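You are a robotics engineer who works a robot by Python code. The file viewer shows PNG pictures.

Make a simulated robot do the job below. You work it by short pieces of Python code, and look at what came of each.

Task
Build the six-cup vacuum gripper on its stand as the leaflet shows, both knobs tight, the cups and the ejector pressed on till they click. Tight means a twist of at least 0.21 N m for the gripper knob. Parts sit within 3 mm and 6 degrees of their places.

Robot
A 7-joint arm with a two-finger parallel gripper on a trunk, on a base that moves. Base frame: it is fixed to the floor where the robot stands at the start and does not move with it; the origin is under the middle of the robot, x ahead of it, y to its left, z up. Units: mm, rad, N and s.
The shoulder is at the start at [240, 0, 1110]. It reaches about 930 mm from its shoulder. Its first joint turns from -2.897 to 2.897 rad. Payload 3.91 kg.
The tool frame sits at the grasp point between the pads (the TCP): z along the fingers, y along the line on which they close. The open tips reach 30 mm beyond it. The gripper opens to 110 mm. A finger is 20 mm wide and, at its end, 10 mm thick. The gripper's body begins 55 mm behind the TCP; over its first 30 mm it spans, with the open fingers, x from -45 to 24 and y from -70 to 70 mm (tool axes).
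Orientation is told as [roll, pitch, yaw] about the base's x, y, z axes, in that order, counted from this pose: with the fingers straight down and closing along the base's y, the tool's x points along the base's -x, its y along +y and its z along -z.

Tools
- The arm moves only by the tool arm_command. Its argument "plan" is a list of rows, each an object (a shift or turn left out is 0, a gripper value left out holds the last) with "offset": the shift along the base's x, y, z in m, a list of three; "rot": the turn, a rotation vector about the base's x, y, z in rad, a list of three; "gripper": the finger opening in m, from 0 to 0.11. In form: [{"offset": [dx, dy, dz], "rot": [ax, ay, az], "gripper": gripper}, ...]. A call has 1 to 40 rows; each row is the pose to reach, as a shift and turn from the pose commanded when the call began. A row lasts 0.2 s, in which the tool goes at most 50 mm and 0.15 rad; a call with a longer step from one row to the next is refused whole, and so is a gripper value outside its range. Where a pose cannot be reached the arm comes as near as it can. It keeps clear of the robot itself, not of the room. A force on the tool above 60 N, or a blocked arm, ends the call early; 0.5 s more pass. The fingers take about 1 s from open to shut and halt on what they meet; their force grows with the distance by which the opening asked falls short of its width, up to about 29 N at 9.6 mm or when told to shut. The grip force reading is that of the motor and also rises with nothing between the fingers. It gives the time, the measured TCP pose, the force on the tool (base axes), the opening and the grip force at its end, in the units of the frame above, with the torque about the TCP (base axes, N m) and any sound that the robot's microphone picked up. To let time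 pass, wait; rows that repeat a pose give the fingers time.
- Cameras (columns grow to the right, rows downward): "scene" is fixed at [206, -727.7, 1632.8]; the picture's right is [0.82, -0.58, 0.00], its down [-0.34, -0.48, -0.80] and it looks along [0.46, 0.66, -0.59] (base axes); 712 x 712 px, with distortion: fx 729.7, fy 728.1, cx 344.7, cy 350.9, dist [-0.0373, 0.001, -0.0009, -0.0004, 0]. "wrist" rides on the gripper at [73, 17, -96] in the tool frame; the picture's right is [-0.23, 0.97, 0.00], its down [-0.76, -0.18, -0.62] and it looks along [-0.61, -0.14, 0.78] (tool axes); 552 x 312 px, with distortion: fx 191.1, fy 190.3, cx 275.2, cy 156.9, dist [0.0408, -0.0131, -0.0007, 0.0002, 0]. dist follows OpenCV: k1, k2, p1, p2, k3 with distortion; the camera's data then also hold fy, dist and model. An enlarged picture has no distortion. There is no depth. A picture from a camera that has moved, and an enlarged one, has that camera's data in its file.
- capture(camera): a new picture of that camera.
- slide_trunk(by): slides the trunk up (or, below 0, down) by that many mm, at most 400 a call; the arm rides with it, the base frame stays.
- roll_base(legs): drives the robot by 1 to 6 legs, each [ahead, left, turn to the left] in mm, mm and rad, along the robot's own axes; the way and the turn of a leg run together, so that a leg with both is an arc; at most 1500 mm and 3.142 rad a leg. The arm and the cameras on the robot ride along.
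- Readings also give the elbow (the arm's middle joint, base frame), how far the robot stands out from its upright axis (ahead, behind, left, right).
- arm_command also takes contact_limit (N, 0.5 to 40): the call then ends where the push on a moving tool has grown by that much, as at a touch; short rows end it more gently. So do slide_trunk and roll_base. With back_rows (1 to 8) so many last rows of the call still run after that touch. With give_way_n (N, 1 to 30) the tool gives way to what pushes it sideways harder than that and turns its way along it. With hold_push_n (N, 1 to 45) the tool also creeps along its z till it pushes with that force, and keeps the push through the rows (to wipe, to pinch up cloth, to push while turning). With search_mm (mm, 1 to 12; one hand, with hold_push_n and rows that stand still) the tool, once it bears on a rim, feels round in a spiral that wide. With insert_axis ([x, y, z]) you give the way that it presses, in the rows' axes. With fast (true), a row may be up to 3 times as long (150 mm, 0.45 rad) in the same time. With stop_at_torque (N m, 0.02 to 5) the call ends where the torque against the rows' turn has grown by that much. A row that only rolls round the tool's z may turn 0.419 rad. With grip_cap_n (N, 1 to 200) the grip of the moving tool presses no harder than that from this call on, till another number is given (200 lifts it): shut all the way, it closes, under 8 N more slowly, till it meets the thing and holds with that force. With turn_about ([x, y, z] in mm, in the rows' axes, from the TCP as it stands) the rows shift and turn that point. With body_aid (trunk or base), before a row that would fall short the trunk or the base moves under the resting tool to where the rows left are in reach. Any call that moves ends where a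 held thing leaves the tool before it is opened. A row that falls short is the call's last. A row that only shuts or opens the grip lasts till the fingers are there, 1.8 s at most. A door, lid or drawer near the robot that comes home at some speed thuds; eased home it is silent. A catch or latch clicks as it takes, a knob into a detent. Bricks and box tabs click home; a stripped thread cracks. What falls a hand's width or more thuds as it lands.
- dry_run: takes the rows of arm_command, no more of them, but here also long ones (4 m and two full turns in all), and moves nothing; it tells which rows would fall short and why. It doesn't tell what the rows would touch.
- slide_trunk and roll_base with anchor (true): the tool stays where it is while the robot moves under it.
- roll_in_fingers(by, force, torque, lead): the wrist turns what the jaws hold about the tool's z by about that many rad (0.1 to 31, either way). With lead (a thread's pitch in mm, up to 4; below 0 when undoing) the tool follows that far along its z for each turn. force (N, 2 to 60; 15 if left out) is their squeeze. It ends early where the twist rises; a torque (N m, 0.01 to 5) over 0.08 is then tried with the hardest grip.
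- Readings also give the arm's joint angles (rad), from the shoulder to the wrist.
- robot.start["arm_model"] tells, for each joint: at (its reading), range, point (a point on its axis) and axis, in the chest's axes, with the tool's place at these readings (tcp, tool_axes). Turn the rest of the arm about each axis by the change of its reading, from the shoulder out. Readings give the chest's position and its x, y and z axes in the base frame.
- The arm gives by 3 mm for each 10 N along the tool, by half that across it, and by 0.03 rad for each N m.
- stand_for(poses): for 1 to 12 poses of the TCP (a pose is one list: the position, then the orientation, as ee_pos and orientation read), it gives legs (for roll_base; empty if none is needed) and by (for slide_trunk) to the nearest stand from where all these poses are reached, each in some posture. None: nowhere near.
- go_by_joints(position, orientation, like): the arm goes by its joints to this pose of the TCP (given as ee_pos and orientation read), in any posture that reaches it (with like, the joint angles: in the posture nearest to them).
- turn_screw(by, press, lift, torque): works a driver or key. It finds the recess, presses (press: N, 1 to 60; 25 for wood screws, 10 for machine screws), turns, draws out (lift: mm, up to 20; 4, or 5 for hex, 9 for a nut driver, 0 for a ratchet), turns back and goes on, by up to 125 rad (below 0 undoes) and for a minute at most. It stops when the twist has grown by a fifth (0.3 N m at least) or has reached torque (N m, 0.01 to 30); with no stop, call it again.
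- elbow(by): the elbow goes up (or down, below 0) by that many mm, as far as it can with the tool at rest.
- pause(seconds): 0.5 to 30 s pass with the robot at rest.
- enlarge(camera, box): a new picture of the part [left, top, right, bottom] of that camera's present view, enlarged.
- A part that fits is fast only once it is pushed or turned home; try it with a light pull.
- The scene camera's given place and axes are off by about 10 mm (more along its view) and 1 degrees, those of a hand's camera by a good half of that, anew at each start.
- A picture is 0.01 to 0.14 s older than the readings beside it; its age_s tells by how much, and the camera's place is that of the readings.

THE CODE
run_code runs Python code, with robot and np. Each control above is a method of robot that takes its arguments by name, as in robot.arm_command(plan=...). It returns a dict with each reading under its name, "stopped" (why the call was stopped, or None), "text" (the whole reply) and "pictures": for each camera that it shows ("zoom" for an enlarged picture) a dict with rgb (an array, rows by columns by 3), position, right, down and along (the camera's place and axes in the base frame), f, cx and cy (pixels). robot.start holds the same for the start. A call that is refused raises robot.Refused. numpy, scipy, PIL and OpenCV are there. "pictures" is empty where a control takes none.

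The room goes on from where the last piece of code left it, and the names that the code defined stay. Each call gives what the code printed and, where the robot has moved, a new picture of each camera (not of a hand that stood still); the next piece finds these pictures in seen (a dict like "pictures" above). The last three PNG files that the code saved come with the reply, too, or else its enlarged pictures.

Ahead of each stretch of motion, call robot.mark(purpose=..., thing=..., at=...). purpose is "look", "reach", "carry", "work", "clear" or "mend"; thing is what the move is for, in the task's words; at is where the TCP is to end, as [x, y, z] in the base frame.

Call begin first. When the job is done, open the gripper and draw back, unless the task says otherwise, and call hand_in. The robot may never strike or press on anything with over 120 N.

Request:
begin()

```text
The code runs in /workdir/runs/start0.
time_s: 0.0
ee_pos: [429.4, 217.7, 1250.4]
orientation: [-0.001, 0.001, -0.001]
force: [0.4, 1.1, 0.0]
moment: [0.04, 0.01, 0.01]
grip_width: 110.1
gripper_force: 0.0
joint angles: [0.314, 1.991, -0.778, 1.993, -0.787, 2.011, -1.1]
elbow: [547.9, -75.5, 1280.3]
trunk travel left (down, up): [-625.0, 57.0]
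robot x, y, heading: [-0.8, 2.3, 0.004]
stands out: [628.0, 340.0, 340.0, 340.0]
chest position: [140.4, 0.0, 1109.8]
chest axes: [[1.0, 0.0, 0.0], [0.0, 1.0, 0.0], [0.0, 0.0, 1.0]]
at 0 s; pictures: scene, wrist
```

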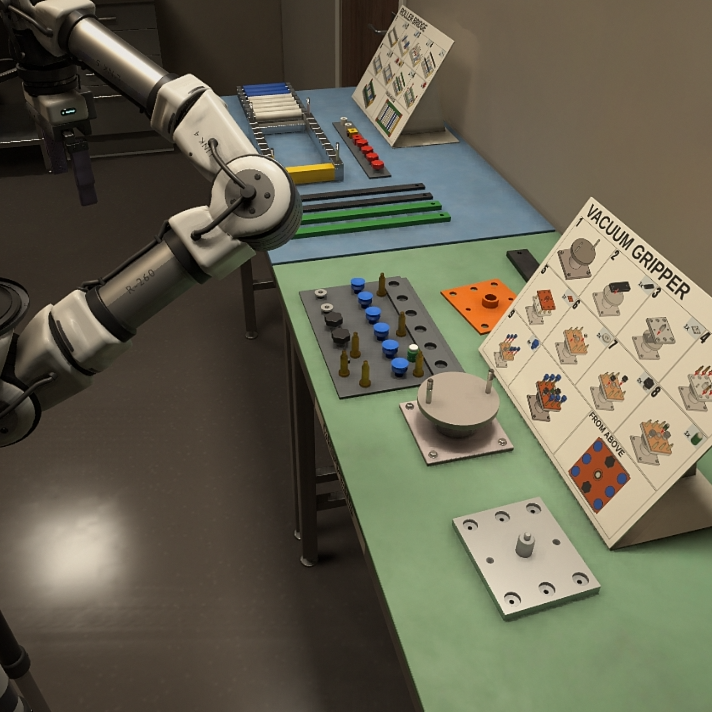

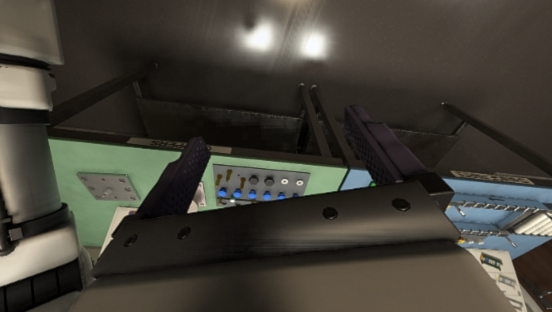

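```python
import os, json
from PIL import Image
print(robot.start.keys())
print(robot.start['arm_model'])
for k,v in robot.start['pictures'].items():
    print(k,{a:b for a,b in v.items() if a!='rgb'})
def zoom(box,name,cam='scene'):
    r=robot.enlarge(camera=cam,box=box)
    p=r['pictures']['zoom']
    Image.fromarray(p['rgb']).save(name)
    print(name,p['rgb'].shape,{a:b for a,b in p.items() if a!='rgb'})
    return p
z1=zoom([470,190,712,432],'z1.png')
z2=zoom([500,320,712,552],'z2.png')
z3=zoom([290,250,530,490],'z3.png')
```

```text
dict_keys(['stopped', 'text', 'time_s', 'ee_pos', 'orientation', 'force', 'moment', 'grip_width', 'gripper_force', 'joint angles', 'elbow', 'trunk travel left (down, up)', 'robot x, y, heading', 'stands out', 'chest position', 'chest axes', 'pictures', 'arm_model'])
{'at': [0.31398, 1.99125, -0.77789, 1.99404, -0.78645, 2.00992, -1.09938], 'range': [[-2.86234, 2.86234], [-1.15192, 2.16421], [-2.56563, 2.56563], [0.03491, 2.56563], [-2.86234, 2.86234], [-2.00713, 2.00713], [-3.00197, 3.00197]], 'point': [[100.0, 0.0, 100.0], [100.0, 0.0, 0.0], [193.8, -30.5, 44.1], [410.5, -74.8, 169.9], [390.2, 20.0, 241.4], [289.6, 217.4, 345.5], [289.6, 217.4, 275.5]], 'axis': [[0.0, 0.0, -1.0], [-0.3088, -0.9511, 0.0], [0.8683, -0.282, 0.4081], [-0.4924, -0.5891, 0.6407], [-0.4111, 0.8063, 0.4254], [-0.8909, -0.4542, 0.0001], [-0.0002, 0.0001, -1.0]], 'slides': [False, False, False, False, False, False, False], 'tcp': [289.5, 217.4, 140.5], 'tool_axes': [[-1.0, -0.0001, 0.0002], [-0.0001, 1.0, 0.0001], [-0.0002, 0.0001, -1.0]]}
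scene {'position': array([ 206. , -727.7, 1632.8]), 'right': array([ 0.8163, -0.5777,  0.    ]), 'down': array([-0.3428, -0.4844, -0.8049]), 'along': array([ 0.4649,  0.657 , -0.5934]), 'f': 729.7, 'cx': 344.7, 'cy': 350.9, 'fy': 728.1, 'dist': array([-0.0373,  0.001 , -0.0009, -0.0004,  0.    ]), 'model': 'radial', 'age_s': 0.026}
wrist {'position': array([ 356.8,  233.7, 1346.7]), 'right': array([ 0.2277,  0.9738, -0.0018]), 'down': array([ 0.7616, -0.177 ,  0.6234]), 'along': array([ 0.6067, -0.1433, -0.782 ]), 'f': 191.1, 'cx': 275.2, 'cy': 156.9, 'fy': 190.3, 'dist': array([ 0.0408, -0.0131, -0.0007,  0.0002,  0.    ]), 'model': 'radial', 'age_s': 0.05}
z1.png (712, 712, 3) {'position': array([ 206. , -727.7, 1632.8]), 'right': array([ 0.8163, -0.5777,  0.    ]), 'down': array([-0.3428, -0.4844, -0.8049]), 'along': array([ 0.4649,  0.657 , -0.5934]), 'f': 2110.4, 'cx': -363.0, 'cy': 472.4, 'age_s': 0.026}
z2.png (712, 712, 3) {'position': array([ 206. , -727.7, 1632.8]), 'right': array([ 0.8163, -0.5777,  0.    ]), 'down': array([-0.3428, -0.4844, -0.8049]), 'along': array([ 0.4649,  0.657 , -0.5934]), 'f': 2205.1, 'cx': -431.9, 'cy': 94.0, 'age_s': 0.026}
z3.png (712, 712, 3) {'position': array([ 206. , -727.7, 1632.8]), 'right': array([ 0.8163, -0.5777,  0.    ]), 'down': array([-0.3428, -0.4844, -0.8049]), 'along': array([ 0.4649,  0.657 , -0.5934]), 'f': 2152.1, 'cx': 162.2, 'cy': 298.8, 'age_s': 0.026}
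at 0 s; pictures: z1.png, z2.png, z3.png
```

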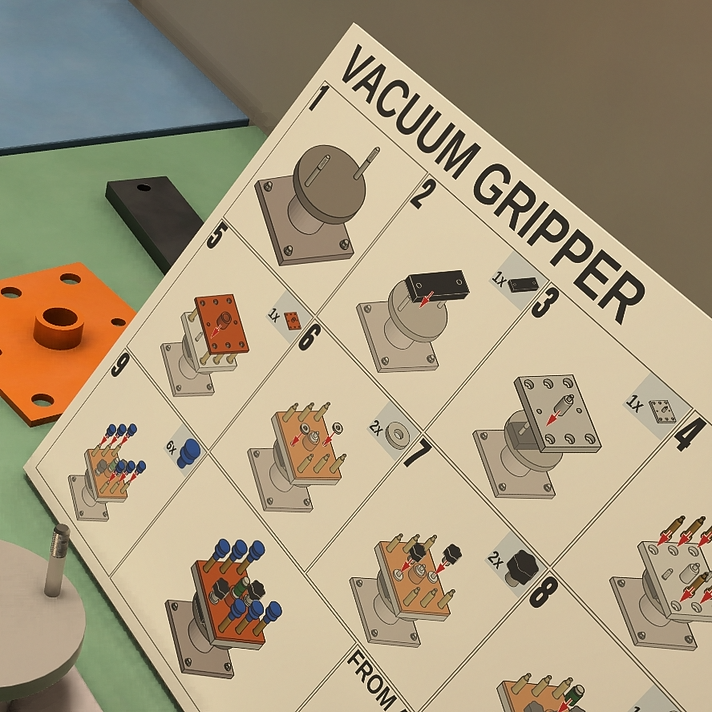

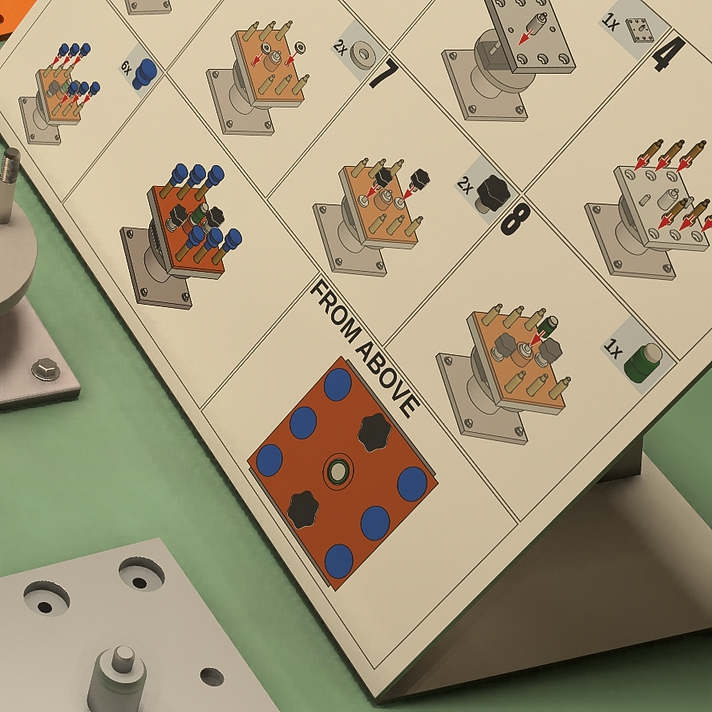

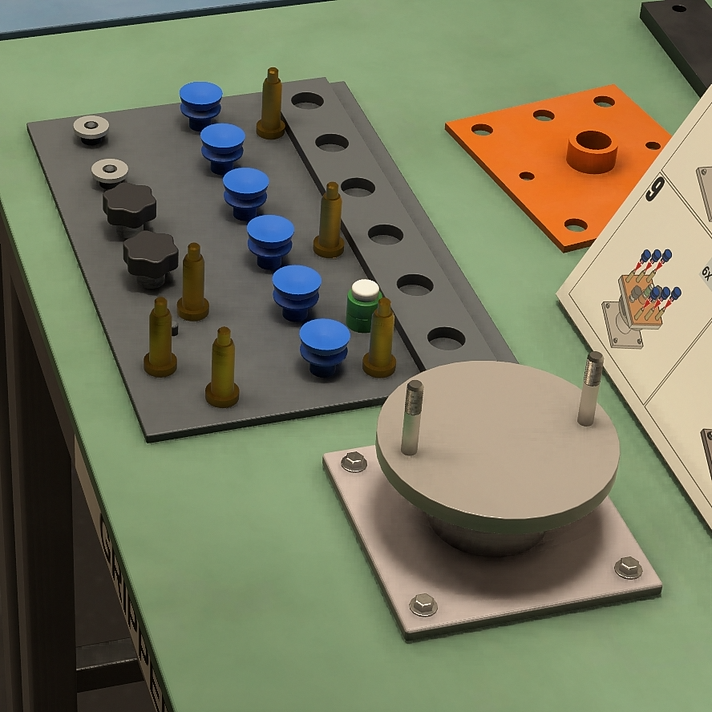

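```python
a=zoom([545,230,665,350],'z1.png')
b=zoom([610,290,712,420],'z2.png')
c=zoom([485,275,605,395],'z3.png')
```

```text
z1.png (712, 712, 3) {'position': array([ 206. , -727.7, 1632.8]), 'right': array([ 0.8163, -0.5777,  0.    ]), 'down': array([-0.3428, -0.4844, -0.8049]), 'along': array([ 0.4649,  0.657 , -0.5934]), 'f': 4253.2, 'cx': -1171.2, 'cy': 713.9, 'age_s': 0.026}
z2.png (712, 712, 3) {'position': array([ 206. , -727.7, 1632.8]), 'right': array([ 0.8163, -0.5777,  0.    ]), 'down': array([-0.3428, -0.4844, -0.8049]), 'along': array([ 0.4649,  0.657 , -0.5934]), 'f': 3947.4, 'cx': -1335.6, 'cy': 332.4, 'age_s': 0.026}
z3.png (712, 712, 3) {'position': array([ 206. , -727.7, 1632.8]), 'right': array([ 0.8163, -0.5777,  0.    ]), 'down': array([-0.3428, -0.4844, -0.8049]), 'along': array([ 0.4649,  0.657 , -0.5934]), 'f': 4286.1, 'cx': -825.2, 'cy': 449.6, 'age_s': 0.026}
at 0 s; pictures: z1.png, z2.png, z3.png
```

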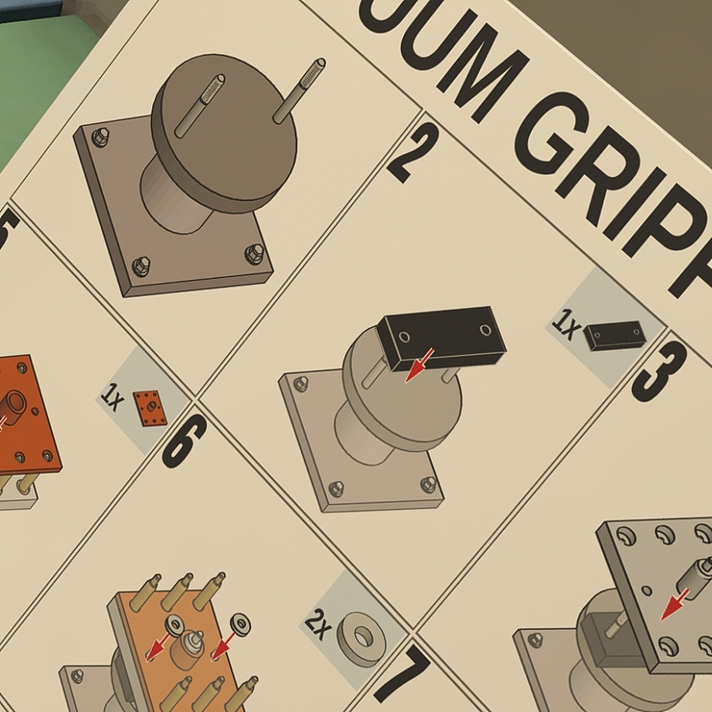

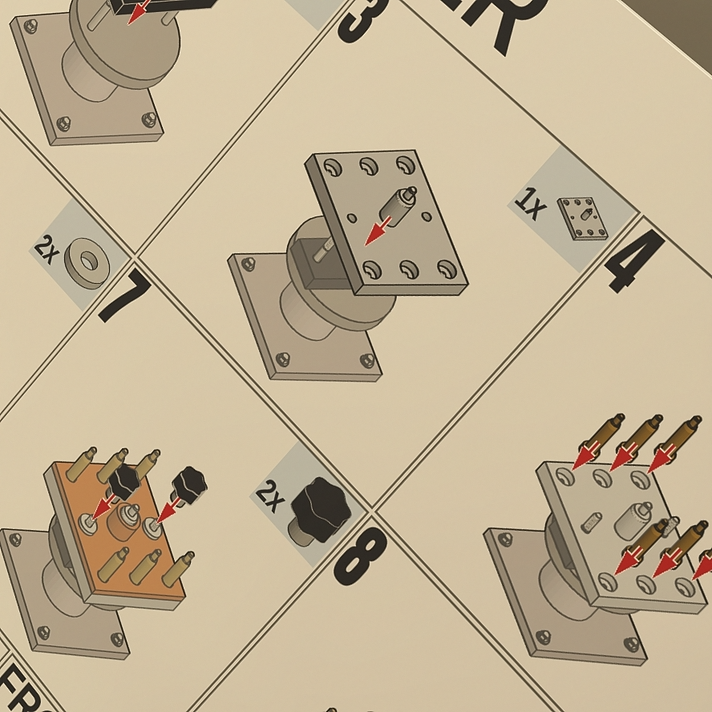

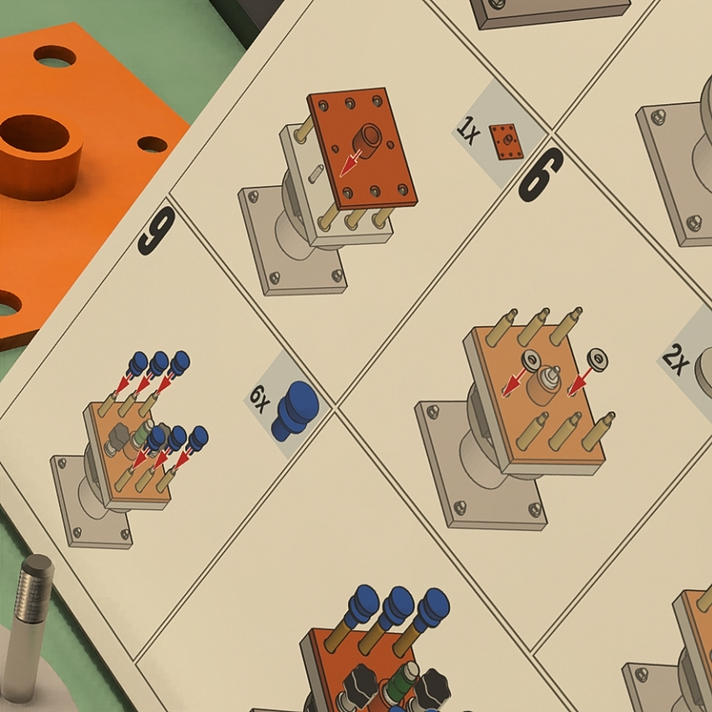

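```python
a=zoom([515,345,635,465],'z1.png')
b=zoom([595,360,712,477],'z2.png')
c=zoom([545,410,665,530],'z3.png')
```

```text
z1.png (712, 712, 3) {'position': array([ 206. , -727.7, 1632.8]), 'right': array([ 0.8163, -0.5777,  0.    ]), 'down': array([-0.3428, -0.4844, -0.8049]), 'along': array([ 0.4649,  0.657 , -0.5934]), 'f': 4262.1, 'cx': -996.9, 'cy': 36.2, 'age_s': 0.026}
z2.png (712, 712, 3) {'position': array([ 206. , -727.7, 1632.8]), 'right': array([ 0.8163, -0.5777,  0.    ]), 'down': array([-0.3428, -0.4844, -0.8049]), 'along': array([ 0.4649,  0.657 , -0.5934]), 'f': 4325.6, 'cx': -1491.3, 'cy': -50.9, 'age_s': 0.026}
z3.png (712, 712, 3) {'position': array([ 206. , -727.7, 1632.8]), 'right': array([ 0.8163, -0.5777,  0.    ]), 'down': array([-0.3428, -0.4844, -0.8049]), 'along': array([ 0.4649,  0.657 , -0.5934]), 'f': 4232.6, 'cx': -1166.0, 'cy': -343.3, 'age_s': 0.026}
at 0 s; pictures: z1.png, z2.png, z3.png
```

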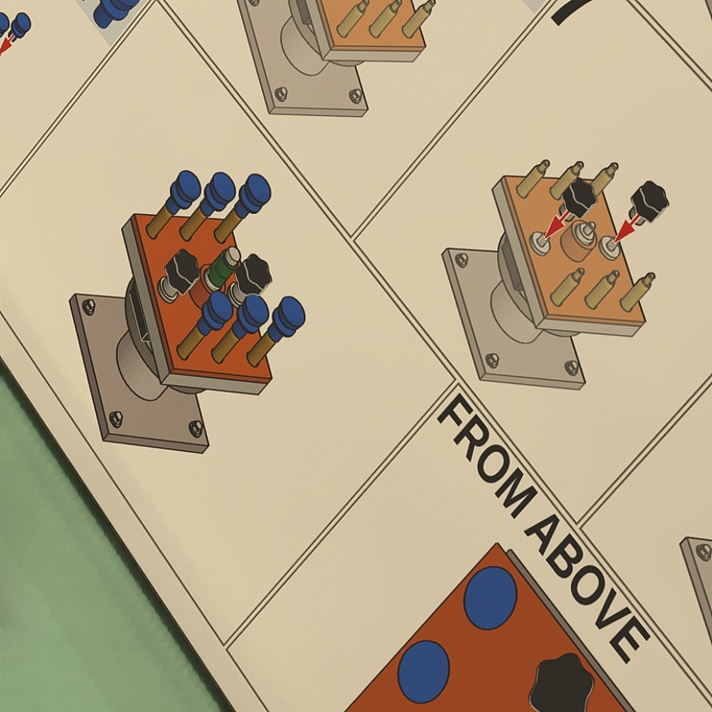

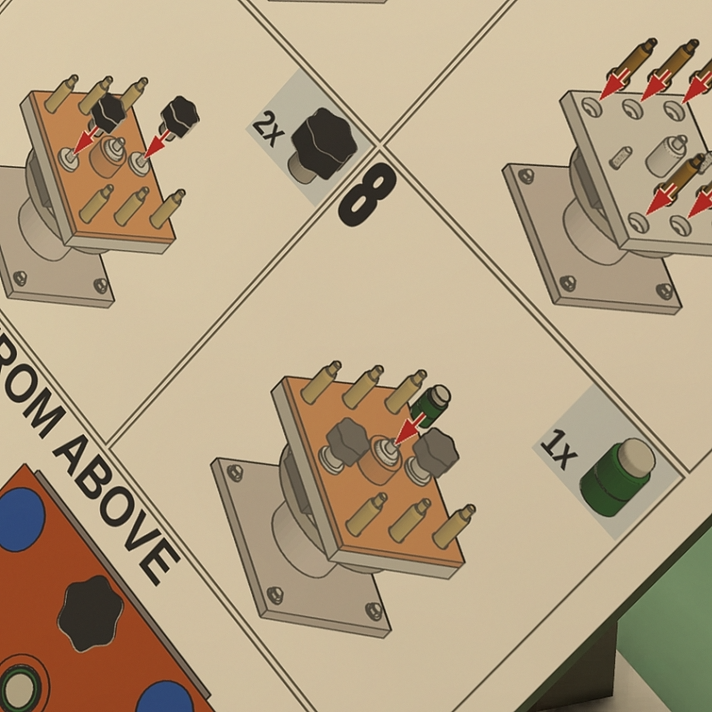

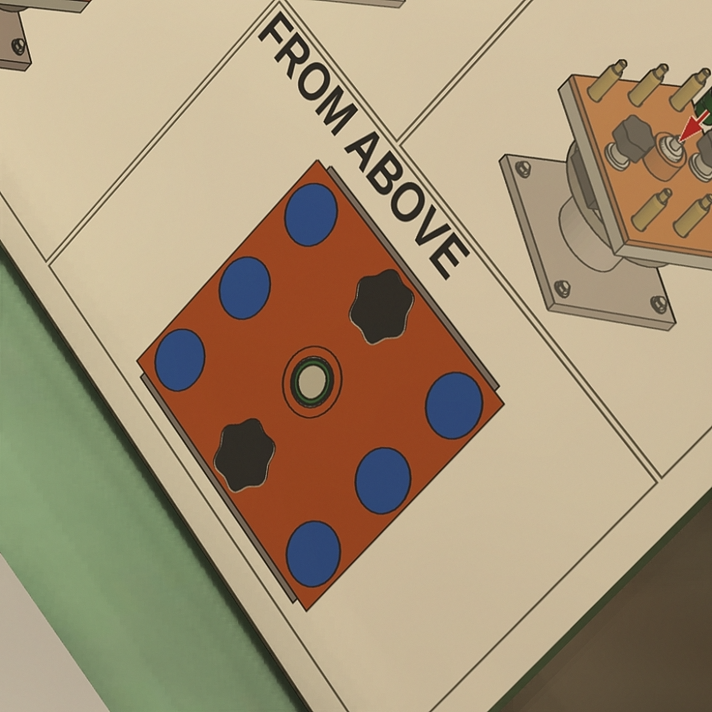

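```python
a=zoom([295,265,415,385],'z1.png')
b=zoom([325,305,445,425],'z2.png')
c=zoom([445,485,605,625],'z3.png')
```

```text
z1.png (712, 712, 3) {'position': array([ 206. , -727.7, 1632.8]), 'right': array([ 0.8163, -0.5777,  0.    ]), 'down': array([-0.3428, -0.4844, -0.8049]), 'along': array([ 0.4649,  0.657 , -0.5934]), 'f': 4319.5, 'cx': 294.8, 'cy': 509.5, 'age_s': 0.026}
z2.png (712, 712, 3) {'position': array([ 206. , -727.7, 1632.8]), 'right': array([ 0.8163, -0.5777,  0.    ]), 'down': array([-0.3428, -0.4844, -0.8049]), 'along': array([ 0.4649,  0.657 , -0.5934]), 'f': 4313.5, 'cx': 117.3, 'cy': 272.0, 'age_s': 0.026}
z3.png (712, 712, 3) {'position': array([ 206. , -727.7, 1632.8]), 'right': array([ 0.8163, -0.5777,  0.    ]), 'down': array([-0.3428, -0.4844, -0.8049]), 'along': array([ 0.4649,  0.657 , -0.5934]), 'f': 3192.7, 'cx': -440.2, 'cy': -547.1, 'age_s': 0.026}
at 0 s; pictures: z1.png, z2.png, z3.png
```

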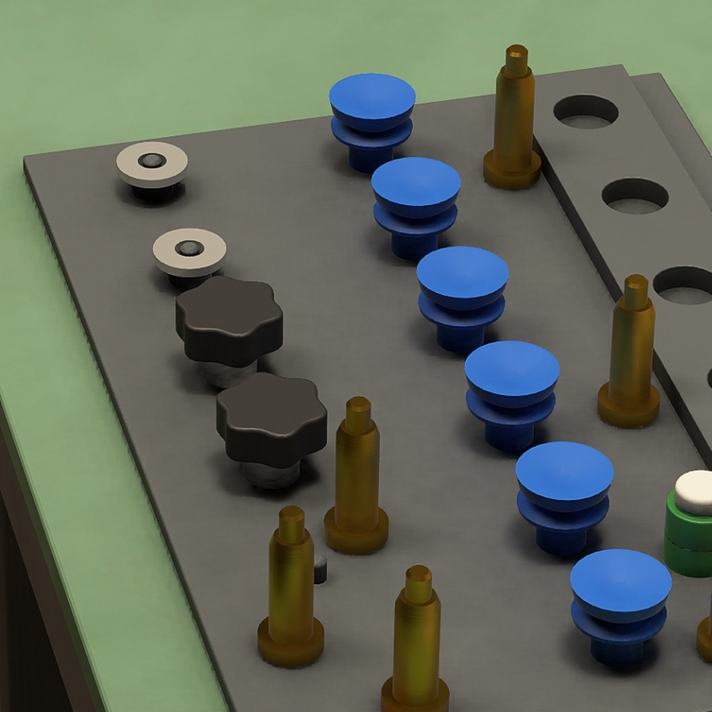

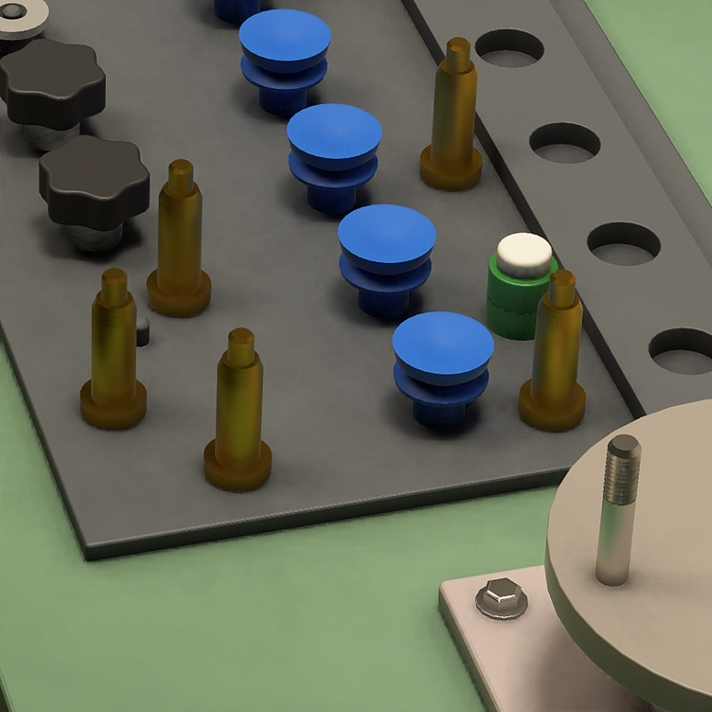

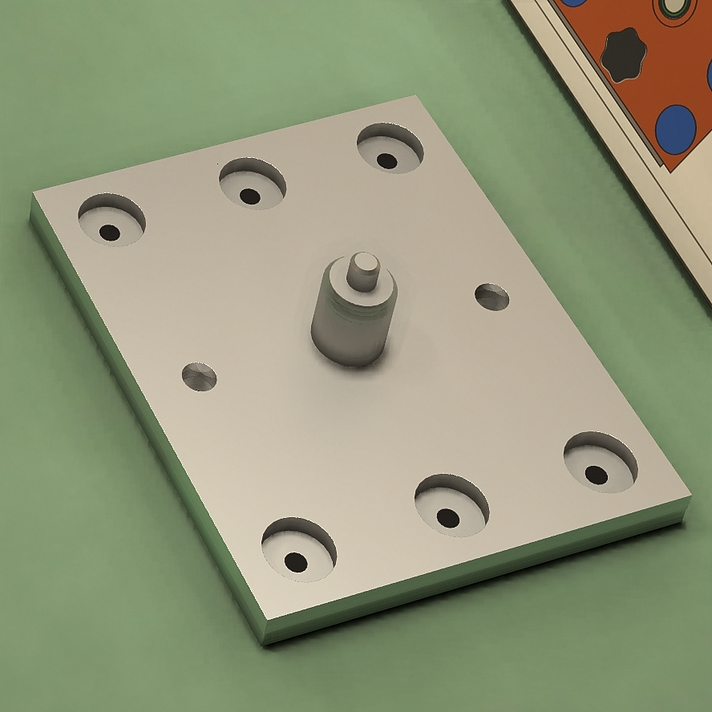

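```python
a=zoom([395,355,520,475],'z1.png')
b=zoom([430,230,550,350],'z2.png')
c=zoom([190,140,330,230],'z3.png','wrist')
```

```text
z1.png (712, 712, 3) {'position': array([ 206. , -727.7, 1632.8]), 'right': array([ 0.8163, -0.5777,  0.    ]), 'down': array([-0.3428, -0.4844, -0.8049]), 'along': array([ 0.4649,  0.657 , -0.5934]), 'f': 4134.9, 'cx': -285.1, 'cy': -9.5, 'age_s': 0.026}
z2.png (712, 712, 3) {'position': array([ 206. , -727.7, 1632.8]), 'right': array([ 0.8163, -0.5777,  0.    ]), 'down': array([-0.3428, -0.4844, -0.8049]), 'along': array([ 0.4649,  0.657 , -0.5934]), 'f': 4301.3, 'cx': -503.1, 'cy': 716.7, 'age_s': 0.026}
z3.png (315, 552, 3) {'position': array([ 356.8,  233.7, 1346.7]), 'right': array([ 0.2277,  0.9738, -0.0018]), 'down': array([ 0.7616, -0.177 ,  0.6234]), 'along': array([ 0.6067, -0.1433, -0.782 ]), 'f': 667.9, 'cx': 328.3, 'cy': 59.1, 'age_s': 0.05}
at 0 s; pictures: z1.png, z2.png, z3.png
```

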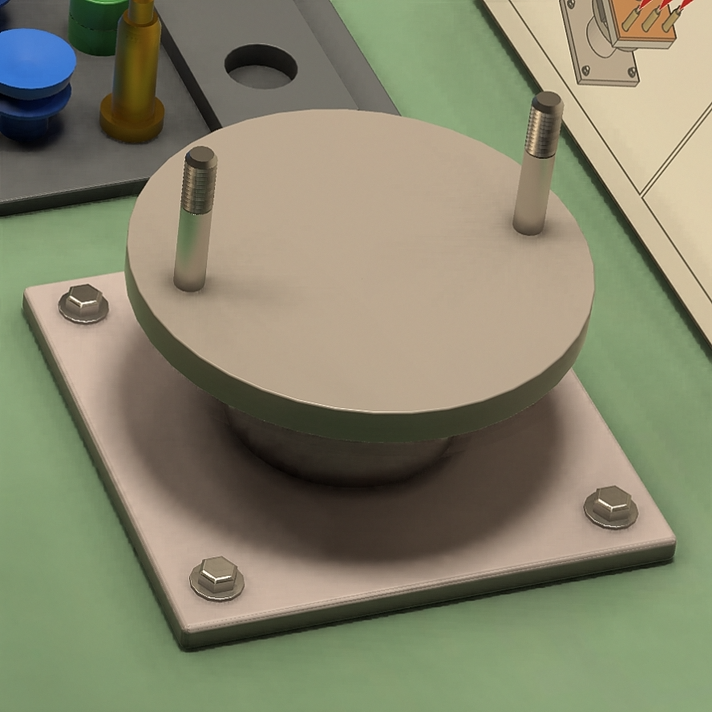

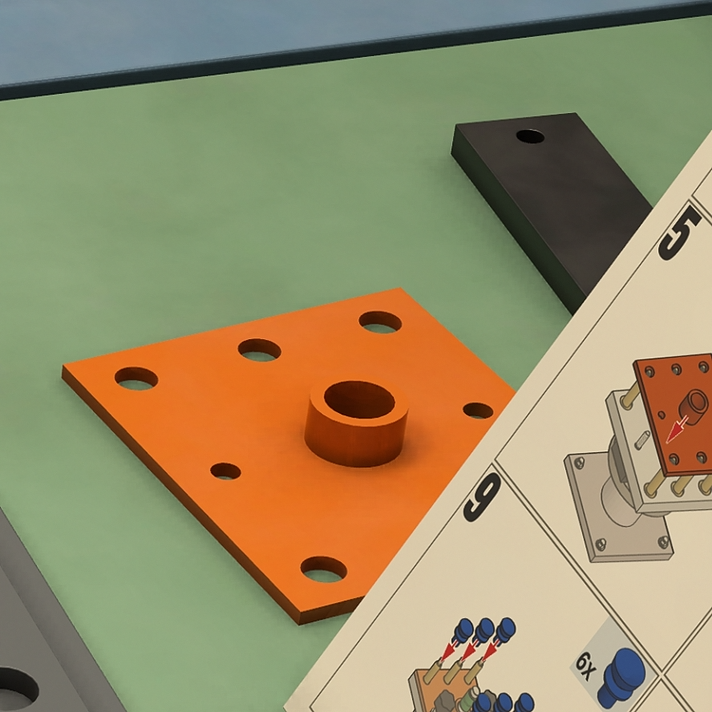

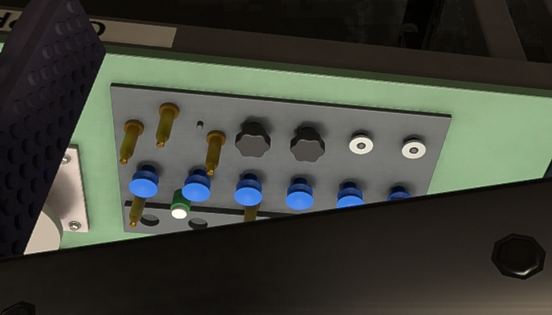

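```python
import cv2
from scipy.spatial.transform import Rotation as Rot
from scipy.optimize import least_squares
np.set_printoptions(precision=2,suppress=True,linewidth=150)
def camR(p): return np.array([p['right'],p['down'],p['along']],float)
def ray(p,u,v):
    fx=p['f']; fy=p.get('fy',fx)
    if 'dist' in p and p['dist'] is not None:
        K=np.array([[fx,0,p['cx']],[0,fy,p['cy']],[0,0,1]])
        x,y=cv2.undistortPoints(np.array([[[u,v]]],float),K,np.array(p['dist'],float))[0,0]
    else: x,y=(u-p['cx'])/fx,(v-p['cy'])/fy
    d=camR(p).T@np.array([x,y,1.]); return np.array(p['position'],float),d/np.linalg.norm(d)
def proj(p,X):
    X=np.atleast_2d(X).astype(float); c=(X-p['position'])@camR(p).T
    x=c[:,0]/c[:,2]; y=c[:,1]/c[:,2]
    fx=p['f']; fy=p.get('fy',fx)
    if 'dist' in p and p['dist'] is not None:
        k1,k2,p1,p2,k3=p['dist']; r2=x*x+y*y; f=1+k1*r2+k2*r2**2+k3*r2**3
        x,y=x*f+2*p1*x*y+p2*(r2+2*x*x), y*f+p1*(r2+2*y*y)+2*p2*x*y
    return np.stack([fx*x+p['cx'],fy*y+p['cy']],1)
def onz(p,u,v,z):
    o,d=ray(p,u,v); return o+d*(z-o[2])/d[2]
def tri(*obs):
    A=np.zeros((3,3));b=np.zeros(3);rs=[]
    for p,u,v in obs:
        o,d=ray(p,u,v);M=np.eye(3)-np.outer(d,d);A+=M;b+=M@o;rs.append((o,M))
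    X=np.linalg.solve(A,b); return X,[round(float(np.linalg.norm(M@(X-o))),2) for o,M in rs]
S=robot.start['pictures']['scene']
def zc(f,cx,cy): return dict(position=S['position'],right=S['right'],down=S['down'],along=S['along'],f=f,cx=cx,cy=cy)
ZA=zc(4319.5,294.8,509.5); ZB=zc(4313.5,117.3,272.0); ZM=zc(3192.7,-440.2,-547.1); ZS=zc(4134.9,-285.1,-9.5); ZO=zc(4301.3,-503.1,716.7)
W0=c
for n,o1,o2 in [('washer1',(ZA,152,160),(W0,413.5,149.5)),('washer2',(ZA,189,248),(W0,361,145)),('traycorner',(ZA,24,156),(W0,451,115)),('traycorner2',(ZB,85,546),(W0,111,85)),('ej',(ZB,524,249),(W0,179.5,213)),('cup',(ZB,443,343),(W0,143.5,187))]:
    print(n,*tri(o1,o2))
```

```text
washer1 [809.15 208.63 933.32] [10.13, 10.13]
washer2 [792.35 163.5  932.65] [9.35, 9.35]
traycorner [785.91 246.8  922.9 ] [11.26, 11.26]
traycorner2 [682.74 -32.56 918.33] [6.37, 6.37]
ej [833.54 -24.01 941.3 ] [7.88, 7.88]
cup [790.25 -42.98 940.87] [7.52, 7.52]
at 0 s; pictures: none, as the robot has not moved
```

```python
T=915
def pr(n,p,u,v,z): 
    X=onz(p,u,v,z); print(n,X); return X
print('manifold')
m=[pr('c',ZM,*q,T+12) for q in [(33,192),(416,95),(691,495),(268,620)]]
print([np.linalg.norm(m[i]-m[(i+1)%4]) for i in range(4)])
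h=[pr('h',ZM,*q,T+12) for q in [(199,377),(492,297)]]; print(np.linalg.norm(h[0]-h[1]))
pk=[pr('p',ZM,*q,T+12) for q in [(112,219),(253,183),(390,148),(299,549),(452,505),(601,462)]]
print('stand base')
s=[pr('c',ZS,*q,T+8) for q in [(23,288),(184,632),(677,541)]]
print([np.linalg.norm(s[i]-s[(i+1)%3]) for i in range(3)], (s[0]+s[2])/2)
for z in (T+50,T+60,T+70):
    a=onz(ZS,189,284,z);b=onz(ZS,529,227,z);print(z,a,b,np.linalg.norm(a-b),(a+b)/2)
print('orange')
o=[pr('c',ZO,*q,T+5) for q in [(62,365),(401,288),(300,612)]]
h=[pr('h',ZO,*q,T+5) for q in [(225,471),(478,410)]]; print(np.linalg.norm(h[0]-h[1]),(h[0]+h[1])/2)
print('bar')
o=[pr('c',ZO,*q,T+12) for q in [(457,124),(577,113),(530,136),(590,298),(653,208)]]
print('leaflet')
for q in [(479,349),(610,549)]: pr('l',S,*q,T)
print('edge')
for q in [(274,264),(424,711),(558,232)]: pr('l',S,*q,T)
print('tray')
for q in [(300,291),(340,398),(406,277)]: pr('l',S,*q,T+4)
```

```text
manifold
c [ 664.5 -312.   927. ]
c [ 780.59 -349.55  927.  ]
c [ 735.47 -485.15  927.  ]
c [ 620.   -447.98  927.  ]
[np.float64(122.00912190243324), np.float64(142.90779584776078), np.float64(121.3006578277676), np.float64(143.0743963937847)]
h [ 657.91 -385.09  927.  ]
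h [ 742.32 -412.31  927.  ]
88.68839286536901
p [ 676.06 -332.1   927.  ]
p [ 717.78 -345.69  927.  ]
p [ 759.27 -359.19  927.  ]
p [ 641.14 -438.03  927.  ]
p [ 682.8  -451.56  927.  ]
p [ 724.46 -465.04  927.  ]
stand base
c [752.06 -96.59 923.  ]
c [ 704.38 -217.48  923.  ]
c [ 823.23 -263.57  923.  ]
[np.float64(129.95227684186347), np.float64(127.47739534862248), np.float64(181.51043291196632)] [ 787.64 -180.08  923.  ]
965 [ 754.34 -156.55  965.  ] [ 838.89 -189.28  965.  ] 90.66141513672709 [ 796.62 -172.92  965.  ]
975 [ 746.13 -165.11  975.  ] [ 829.41 -197.34  975.  ] 89.30380185225987 [ 787.77 -181.22  975.  ]
985 [ 737.92 -173.66  985.  ] [ 819.94 -205.4   985.  ] 87.94618856779242 [ 778.93 -189.53  985.  ]
orange
c [1016.87  110.91  920.  ]
c [1137.52   83.26  920.  ]
c [983.21 -30.9  920.  ]
h [1016.77   36.48  920.  ]
h [1104.35   16.7   920.  ]
89.78761239891047 [1060.56   26.59  920.  ]
bar
c [1221.71  142.39  927.  ]
c [1260.81  124.26  927.  ]
c [1235.78  122.12  927.  ]
c [1173.08   36.05  927.  ]
c [1232.87   64.24  927.  ]
leaflet
l [954.06 -57.91 915.  ]
l [ 796.66 -452.66  915.  ]
edge
l [821.91 384.94 915.  ]
l [ 482.17 -474.59  915.  ]
l [1389.21  153.87  915.  ]
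tray
l [805.95 263.77 919.  ]
l [689.76 -31.71 919.  ]
l [998.83 189.7  919.  ]
at 0 s; pictures: none, as the robot has not moved
```

```python
a=zoom([10,70,150,210],'z1.png')
b=zoom([110,120,240,230],'z2.png','wrist')
c=zoom([320,90,460,210],'z3.png','wrist')
FL0,FR0,G0=b,c,a
st=robot.start
def Rtool(o): return Rot.from_euler('xyz',o).as_matrix()@np.diag([-1.,1,-1])
def t2w(r,P): return np.array(r['ee_pos'])+np.atleast_2d(P)@Rtool(r['orientation']).T
for s,p in ((-1,b),(1,c)):
    print(proj(p,t2w(st,[[10,s*55,30],[-10,s*55,30],[10,s*65,30],[10,s*55,0],[-10,s*55,0]])))
print(proj(a,t2w(st,[[10,-55,30],[-10,-55,30],[10,-65,30],[-10,-65,30],[10,55,30],[-10,55,30],[73,17,-96]])))
```

```text
z1.png (712, 712, 3) {'position': array([ 206. , -727.7, 1632.8]), 'right': array([ 0.82, -0.58,  0.  ]), 'down': array([-0.34, -0.48, -0.8 ]), 'along': array([ 0.46,  0.66, -0.59]), 'f': 3621.4, 'cx': 1681.5, 'cy': 1414.0, 'age_s': 0.026}
z2.png (315, 552, 3) {'position': array([ 356.8,  233.7, 1346.7]), 'right': array([ 0.23,  0.97, -0.  ]), 'down': array([ 0.76, -0.18,  0.62]), 'along': array([ 0.61, -0.14, -0.78]), 'f': 547.0, 'cx': 557.4, 'cy': 105.6, 'age_s': 0.05}
z3.png (315, 552, 3) {'position': array([ 356.8,  233.7, 1346.7]), 'right': array([ 0.23,  0.97, -0.  ]), 'down': array([ 0.76, -0.18,  0.62]), 'along': array([ 0.61, -0.14, -0.78]), 'f': 501.9, 'cx': -19.0, 'cy': 175.0, 'age_s': 0.05}
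[[353.62  36.63]
 [384.8   94.28]
 [319.63  43.81]
 [314.81 106.52]
 [354.87 167.88]]
[[181.61  29.77]
 [180.48  95.37]
 [221.47  21.34]
 [225.18  85.35]
 [219.41 158.15]]
[[ 354.93  741.3 ]
 [ 431.14  721.6 ]
 [ 368.12  755.5 ]
 [ 444.74  735.52]
 [ 221.31  597.39]
 [ 293.3   580.43]
 [-117.01  220.9 ]]
at 0 s; pictures: z1.png, z2.png, z3.png
```

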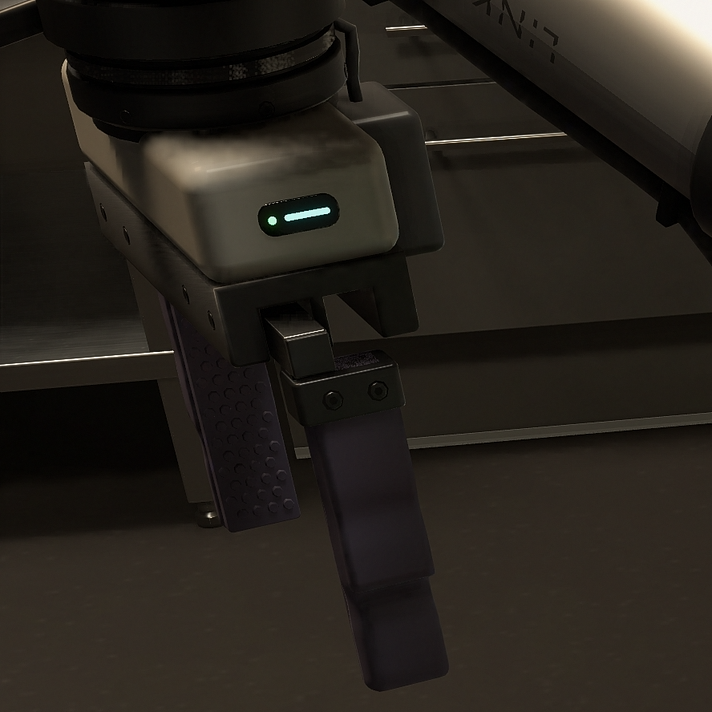

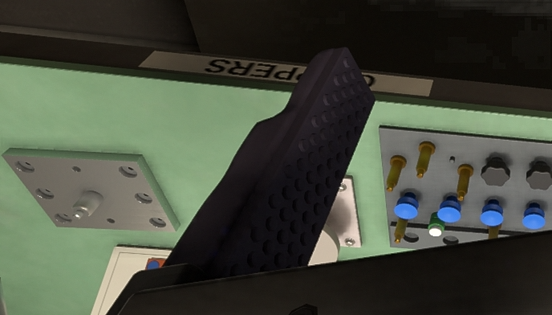

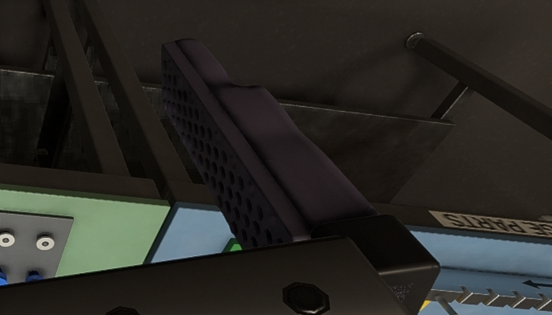

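```python
th=np.radians(-21.3)
nU=np.array([np.cos(th),np.sin(th),0]); nV=np.array([-np.sin(th),np.cos(th),0])
def uv(X): X=np.array(X,float); return np.array([X@nU,X@nV,X[2]])
def xy(u,v,z): return u*nU+v*nV+np.array([0,0,z])
BL=onz(S,479,349,T); BR=onz(S,610,549,T); print(uv(BL),uv(BR))
o,d=ray(S,591,198); t=(BL@nV-o@nV)/(d@nV); print('TL',uv(o+t*d))
for q in [(0,56),(200,79),(552,119)]: print('edge wrist',uv(onz(FL0,*q,T)))
for q in [(274,264),(424,711)]: print('edge scene',uv(onz(S,*q,T)))
items={'w1':(ZA,152,160,T+15),'w2':(ZA,189,248,T+15),'k1':(ZA,229,307,T+33),'k2':(ZA,272,405,T+33),
 's1':(ZA,517,50,T+59),'s2':(ZB,458,44,T+59),'s3':(ZB,181,165,T+59),'s4':(ZB,114,274,T+59),'s5':(ZB,241,334,T+59),'s6':(ZB,563,276,T+59),
 'c1':(ZA,372,96,T+31),'c2':(ZA,416,181,T+31),'c3':(ZA,463,270,T+31),'c4':(ZA,512,367,T+31),'c5':(ZA,565,469,T+31),'c6':(ZA,621,578,T+31),'ej':(ZB,524,249,T+31)}
for k,(p,a,b,z) in items.items(): print(k,uv(onz(p,a,b,z)))
for k,q in {'s1':(ZA,512,172),'s2':(ZB,450,172),'s3':(ZB,178,298),'s4':(ZB,113,410),'s5':(ZB,237,471),'s6':(ZB,552,411)}.items(): print(k,'foot',uv(onz(*q,T+4)))
P=[[1217,82,947,0,0,1.14],[1217,82,1050,0,0,1.14],[1060,27,955,0,0,-0.22],[700,-399,960,0,0,-0.31],[788,-181,1100,0,0,-0.37],[*xy(675,260,980),0,0,-0.37],[*xy(675,490,950),0,0,-0.37],[*xy(675,350,950),0,0,-0.37]]
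r=robot.stand_for(poses=[[float(a) for a in p] for p in P]); print(r['text'])
r=robot.stand_for(poses=[[float(a) for a in p] for p in P[2:]]); print(r['text'])
```

```text
[909.92 292.61 915.  ] [ 906.67 -132.35  915.  ]
TL [1061.43  292.61 1170.43]
edge wrist [ 604.28 -133.57  915.  ]
edge wrist [605.28  46.43 915.  ]
edge wrist [606.58 392.3  915.  ]
edge scene [625.93 657.2  915.  ]
edge scene [ 621.63 -267.02  915.  ]
w1 [687.77 508.47 930.  ]
w2 [687.75 457.19 930.  ]
k1 [686.02 397.14 948.  ]
k2 [686.35 346.85 948.  ]
s1 [793.16 473.46 974.  ]
s2 [789.6  344.45 974.  ]
s3 [700.26 306.41 974.  ]
s4 [671.16 263.27 974.  ]
s5 [696.12 230.77 974.  ]
s6 [782.95 234.54 974.  ]
c1 [756.29 503.22 946.  ]
c2 [756.47 452.5  946.  ]
c3 [756.92 402.45 946.  ]
c4 [756.76 351.4  946.  ]
c5 [757.   301.01 946.  ]
c6 [757.08 250.7  946.  ]
ej [790.56 284.36 946.  ]
s1 foot [798.68 491.85 919.  ]
s2 foot [794.9  360.22 919.  ]
s3 foot [703.58 320.48 919.  ]
s4 foot [674.08 276.26 919.  ]
s5 foot [699.43 243.3  919.  ]
s6 foot [787.8  247.49 919.  ]
legs: None
by: None
legs: [[225.0, 75.0, 0.0]]
by: 0.0
at 0 s; pictures: scene, wrist
```

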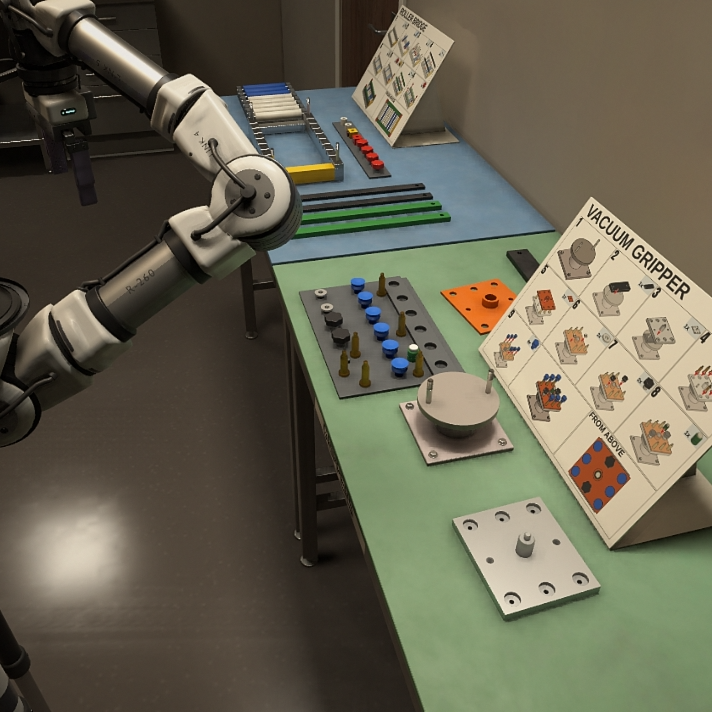

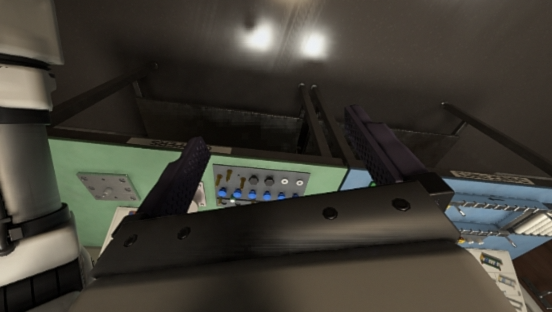

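```python
AM=robot.start['arm_model']
q0=np.array(AM['at']); rng=np.array(AM['range']); AP=np.array(AM['point']); AX=np.array(AM['axis']); AX/=np.linalg.norm(AX,axis=1)[:,None]
def fk(q):
    R=np.eye(3);t=np.zeros(3);pts=[]
    for i in range(7):
        pts.append(R@AP[i]+t)
        Ri=Rot.from_rotvec(AX[i]*(q[i]-q0[i])).as_matrix()
        t=R@(AP[i]-Ri@AP[i])+t; R=R@Ri
    return R@np.array(AM['tcp'])+t, R@np.array(AM['tool_axes']).T, np.array(pts)
def ik(p,yaw,qi):
    Rd=Rtool([0,0,yaw]); mid=rng.mean(1); half=(rng[:,1]-rng[:,0])/2
    def f(q):
        P,R,_=fk(q); return np.r_[(P-p),200*Rot.from_matrix(R@Rd.T).as_rotvec(),0.3*(q-qi),2*((q-mid)/half)**6]
    s=least_squares(f,np.clip(qi,rng[:,0]+1e-3,rng[:,1]-1e-3),bounds=(rng[:,0],rng[:,1])); return s.x,np.linalg.norm(s.fun[:6])
def trystand(ub,vb,pts,zc_=1110,qi=None):
    q=q0.copy() if qi is None else qi
    for n,(u,v,z,yaw) in pts:
        p=np.array([u-ub-140.4,v-vb,z-zc_]); q,e=ik(p,yaw,q); el=fk(q)[2][3]+[ub+140.4,vb,zc_]
        print(n,q,'err %.1f'%e,'elbow',el.round())
    return q
print('A'); q=trystand(190,450,[('pre',(800,560,1150,0.6)),('pre2',(1000,520,1080,1.3)),('bar',(1100,520,947,1.52)),('up',(1080,520,1080,1.52))])
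for ub,vb in [(130,230),(130,120)]:
  print('B',ub,vb); trystand(ub,vb,[('stand',(795,118,1010,0)),('standhi',(795,118,1130,0)),('man',(795,-114,960,0.06)),('stem',(670,270,980,0)),('stem90',(670,270,980,1.57)),('stem',(795,490,980,0)),('or',(976,414,955,0.15)),('wash',(685,510,950,0))],qi=q)
```

```text
A
pre [ 0.81  1.94 -1.12  1.97 -1.04  1.8  -2.43] err 0.0 elbow [ 681.  233. 1255.]
pre2 [ 0.61  1.65 -1.22  1.64 -1.57  1.89 -3.  ] err 98.0 elbow [ 742.  272. 1152.]
bar [ 0.42  2.16 -2.3   1.7  -1.69  0.67 -3.  ] err 139.2 elbow [ 726.  347. 1292.]
up [ 0.63  2.14 -1.78  1.71 -1.57  1.13 -3.  ] err 161.8 elbow [ 700.  297. 1296.]
B 130 230
stand [ 1.28  1.79 -1.43  1.99 -1.31  1.6  -2.41] err 0.0 elbow [ 504.  -96. 1194.]
standhi [ 1.26  1.93 -1.24  1.84 -1.13  1.78 -2.46] err 0.0 elbow [ 504.  -77. 1246.]
man [ 1.49  1.58 -1.44  1.64 -1.57  1.7  -3.  ] err 11.2 elbow [ 435. -126. 1119.]
stem [ 1.12  1.76 -1.38  2.45 -1.3   1.55 -1.8 ] err 0.0 elbow [ 554.  -73. 1184.]
stem90 [ 0.92  1.38 -1.21  2.49 -1.43  2.01 -3.  ] err 41.4 elbow [ 613.  -32. 1052.]
stem [ 0.36  1.76 -1.53  1.8  -1.38  1.57 -1.7 ] err 0.0 elbow [ 713.  138. 1179.]
or [ 0.3   1.72 -1.65  1.19 -1.4   1.55 -2.41] err 0.0 elbow [ 721.  157. 1160.]
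wash [ 0.32  1.73 -1.54  2.09 -1.41  1.52 -1.38] err 0.0 elbow [ 718.  150. 1170.]
B 130 120
stand [ 1.06  1.8  -1.42  2.04 -1.3   1.59 -2.14] err 0.0 elbow [ 573. -167. 1197.]
standhi [ 1.04  1.93 -1.22  1.88 -1.11  1.77 -2.18] err 0.0 elbow [ 568. -150. 1248.]
man [ 1.44  1.7  -1.52  1.86 -1.44  1.58 -2.78] err 0.0 elbow [ 452. -229. 1157.]
stem [ 0.74  1.76 -1.41  2.35 -1.32  1.55 -1.52] err 0.0 elbow [ 654.  -91. 1185.]
stem90 [ 0.62  1.32 -1.21  2.35 -1.5   2.01 -3.  ] err 2.1 elbow [ 677.  -56. 1032.]
stem [ 0.06  1.76 -1.57  1.53 -1.38  1.57 -1.67] err 0.0 elbow [ 726.  135. 1177.]
or [ 0.01  1.71 -1.69  0.93 -1.39  1.56 -2.38] err 0.0 elbow [ 728.  151. 1156.]
wash [ 0.01  1.73 -1.59  1.8  -1.41  1.52 -1.36] err 0.0 elbow [ 726.  151. 1168.]
at 0 s; pictures: none, as the robot has not moved
```

```python
import time, pickle
state={'r':robot.start}
LOG=[]
def upd(r,show=True):
    state['r']=r
    if show:
        p=np.array(r['ee_pos']); o=np.array(r['orientation'])
        print('t %.1f'%r['time_s'],'uvz',uv(p),'rpy(yaw rel) [%.4f %.4f %.4f]'%(o[0],o[1],o[2]-th),'F',np.array(r['force']),'M',np.array(r['moment']),'w',r['grip_width'],'gf',r['gripper_force'],'q',np.array(r['joint angles']),'STOP:' ,r['stopped'])
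        known=('time_s','ee_pos','orientation','force','moment','grip_width','gripper_force','joint angles','elbow','trunk travel','robot x','stands out','chest ')
        ex=[l for l in r['text'].split('\n') if l.strip() and not l.startswith(known)]
        if ex: print('   ',' | '.join(ex))
    return r
def leg_to(ub,vb,head):
    x,y,h=state['r']['robot x, y, heading']
    tgt=xy(ub,vb,0)[:2]; d=Rot.from_euler('z',-h).as_matrix()[:2,:2]@(tgt-[x,y]); a=head-h
    V=np.eye(2) if abs(a)<1e-4 else np.array([[np.sin(a)/a,-(1-np.cos(a))/a],[(1-np.cos(a))/a,np.sin(a)/a]])
    l=np.linalg.solve(V,d); return [float(l[0]),float(l[1]),float(a)]
def mark(purpose,thing,p): robot.mark(purpose=purpose,thing=thing,at=[round(float(a),1) for a in p])
leg=leg_to(190,400,th); print(leg)
mark('reach','black spacer bar',xy(1098,520,947))
r=upd(robot.roll_base(legs=[leg])); print(r['text'])
```

```text
[264.12439234849046, 357.45830685407736, -0.3757551306747922]
t 3.5 uvz [ 621.08  615.13 1250.2 ] rpy(yaw rel) [-0.0010 0.0010 -0.0012] F [ 0.7 -0.4  0. ] M [-0.03 -0.01 -0.02] w 110.1 gf 0.1 q [ 0.31  1.99 -0.78  1.99 -0.79  2.01 -1.1 ] STOP: None
time_s: 3.5
ee_pos: [802.1, 347.5, 1250.2]
orientation: [-0.001, 0.001, -0.373]
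force: [0.7, -0.4, 0.0]
moment: [-0.03, -0.01, -0.02]
grip_width: 110.1
gripper_force: 0.1
joint angles: [0.314, 1.991, -0.778, 1.993, -0.787, 2.011, -1.1]
elbow: [809.4, 30.0, 1278.0]
trunk travel left (down, up): [-625.0, 57.0]
robot x, y, heading: [322.5, 299.0, -0.373]
stands out: [628.0, 340.0, 340.0, 340.0]
chest position: [454.0, 249.7, 1110.3]
chest axes: [[0.9319, -0.3627, 0.0], [0.3627, 0.9319, 0.0002], [-0.0001, -0.0002, 1.0]]
at 3 s; pictures: scene, wrist
```

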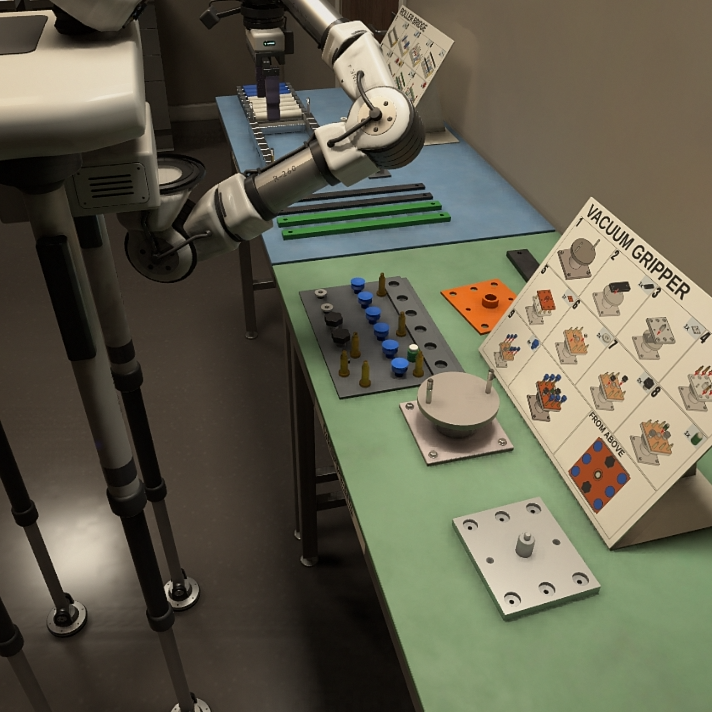

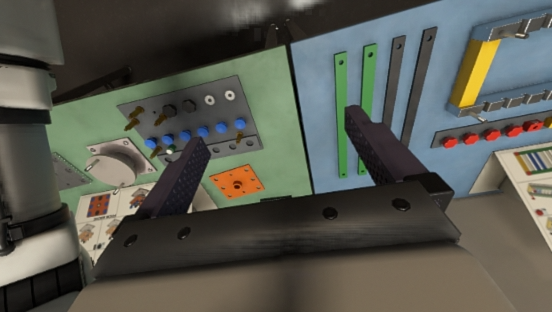

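```python
PIC={'ZA':ZA,'ZB':ZB,'ZM':ZM,'ZS':ZS,'ZO':ZO,'S':S,'W0':W0,'FL0':FL0,'FR0':FR0,'G0':G0}
for k in ('ZA','ZB','ZM','ZS','ZO','S','G0'): PIC[k]['cam']='scene'
for k in ('W0','FL0','FR0'): PIC[k]['cam']='wrist'; PIC[k]['rd']=robot.start
def snap(name,box,cam='wrist',up=2,save=True):
    r=robot.enlarge(camera=cam,box=[int(round(b)) for b in box]); p=r['pictures']['zoom']; p['cam']=cam; p['rd']=state['r']; PIC[name]=p
    if save:
        im=Image.fromarray(p['rgb'])
        if cam=='wrist' and up!=1: im=im.resize((im.width*up,im.height*up),Image.LANCZOS)
        im.save(name+'.png')
    return p
snap('a1',[130,70,270,150]); snap('a2',[70,130,180,200]); snap('a3',[190,145,290,205])
print(PIC['a1']['rgb'].shape)
```

```text
(315, 552, 3)
at 3 s; pictures: a1.png, a2.png, a3.png
```

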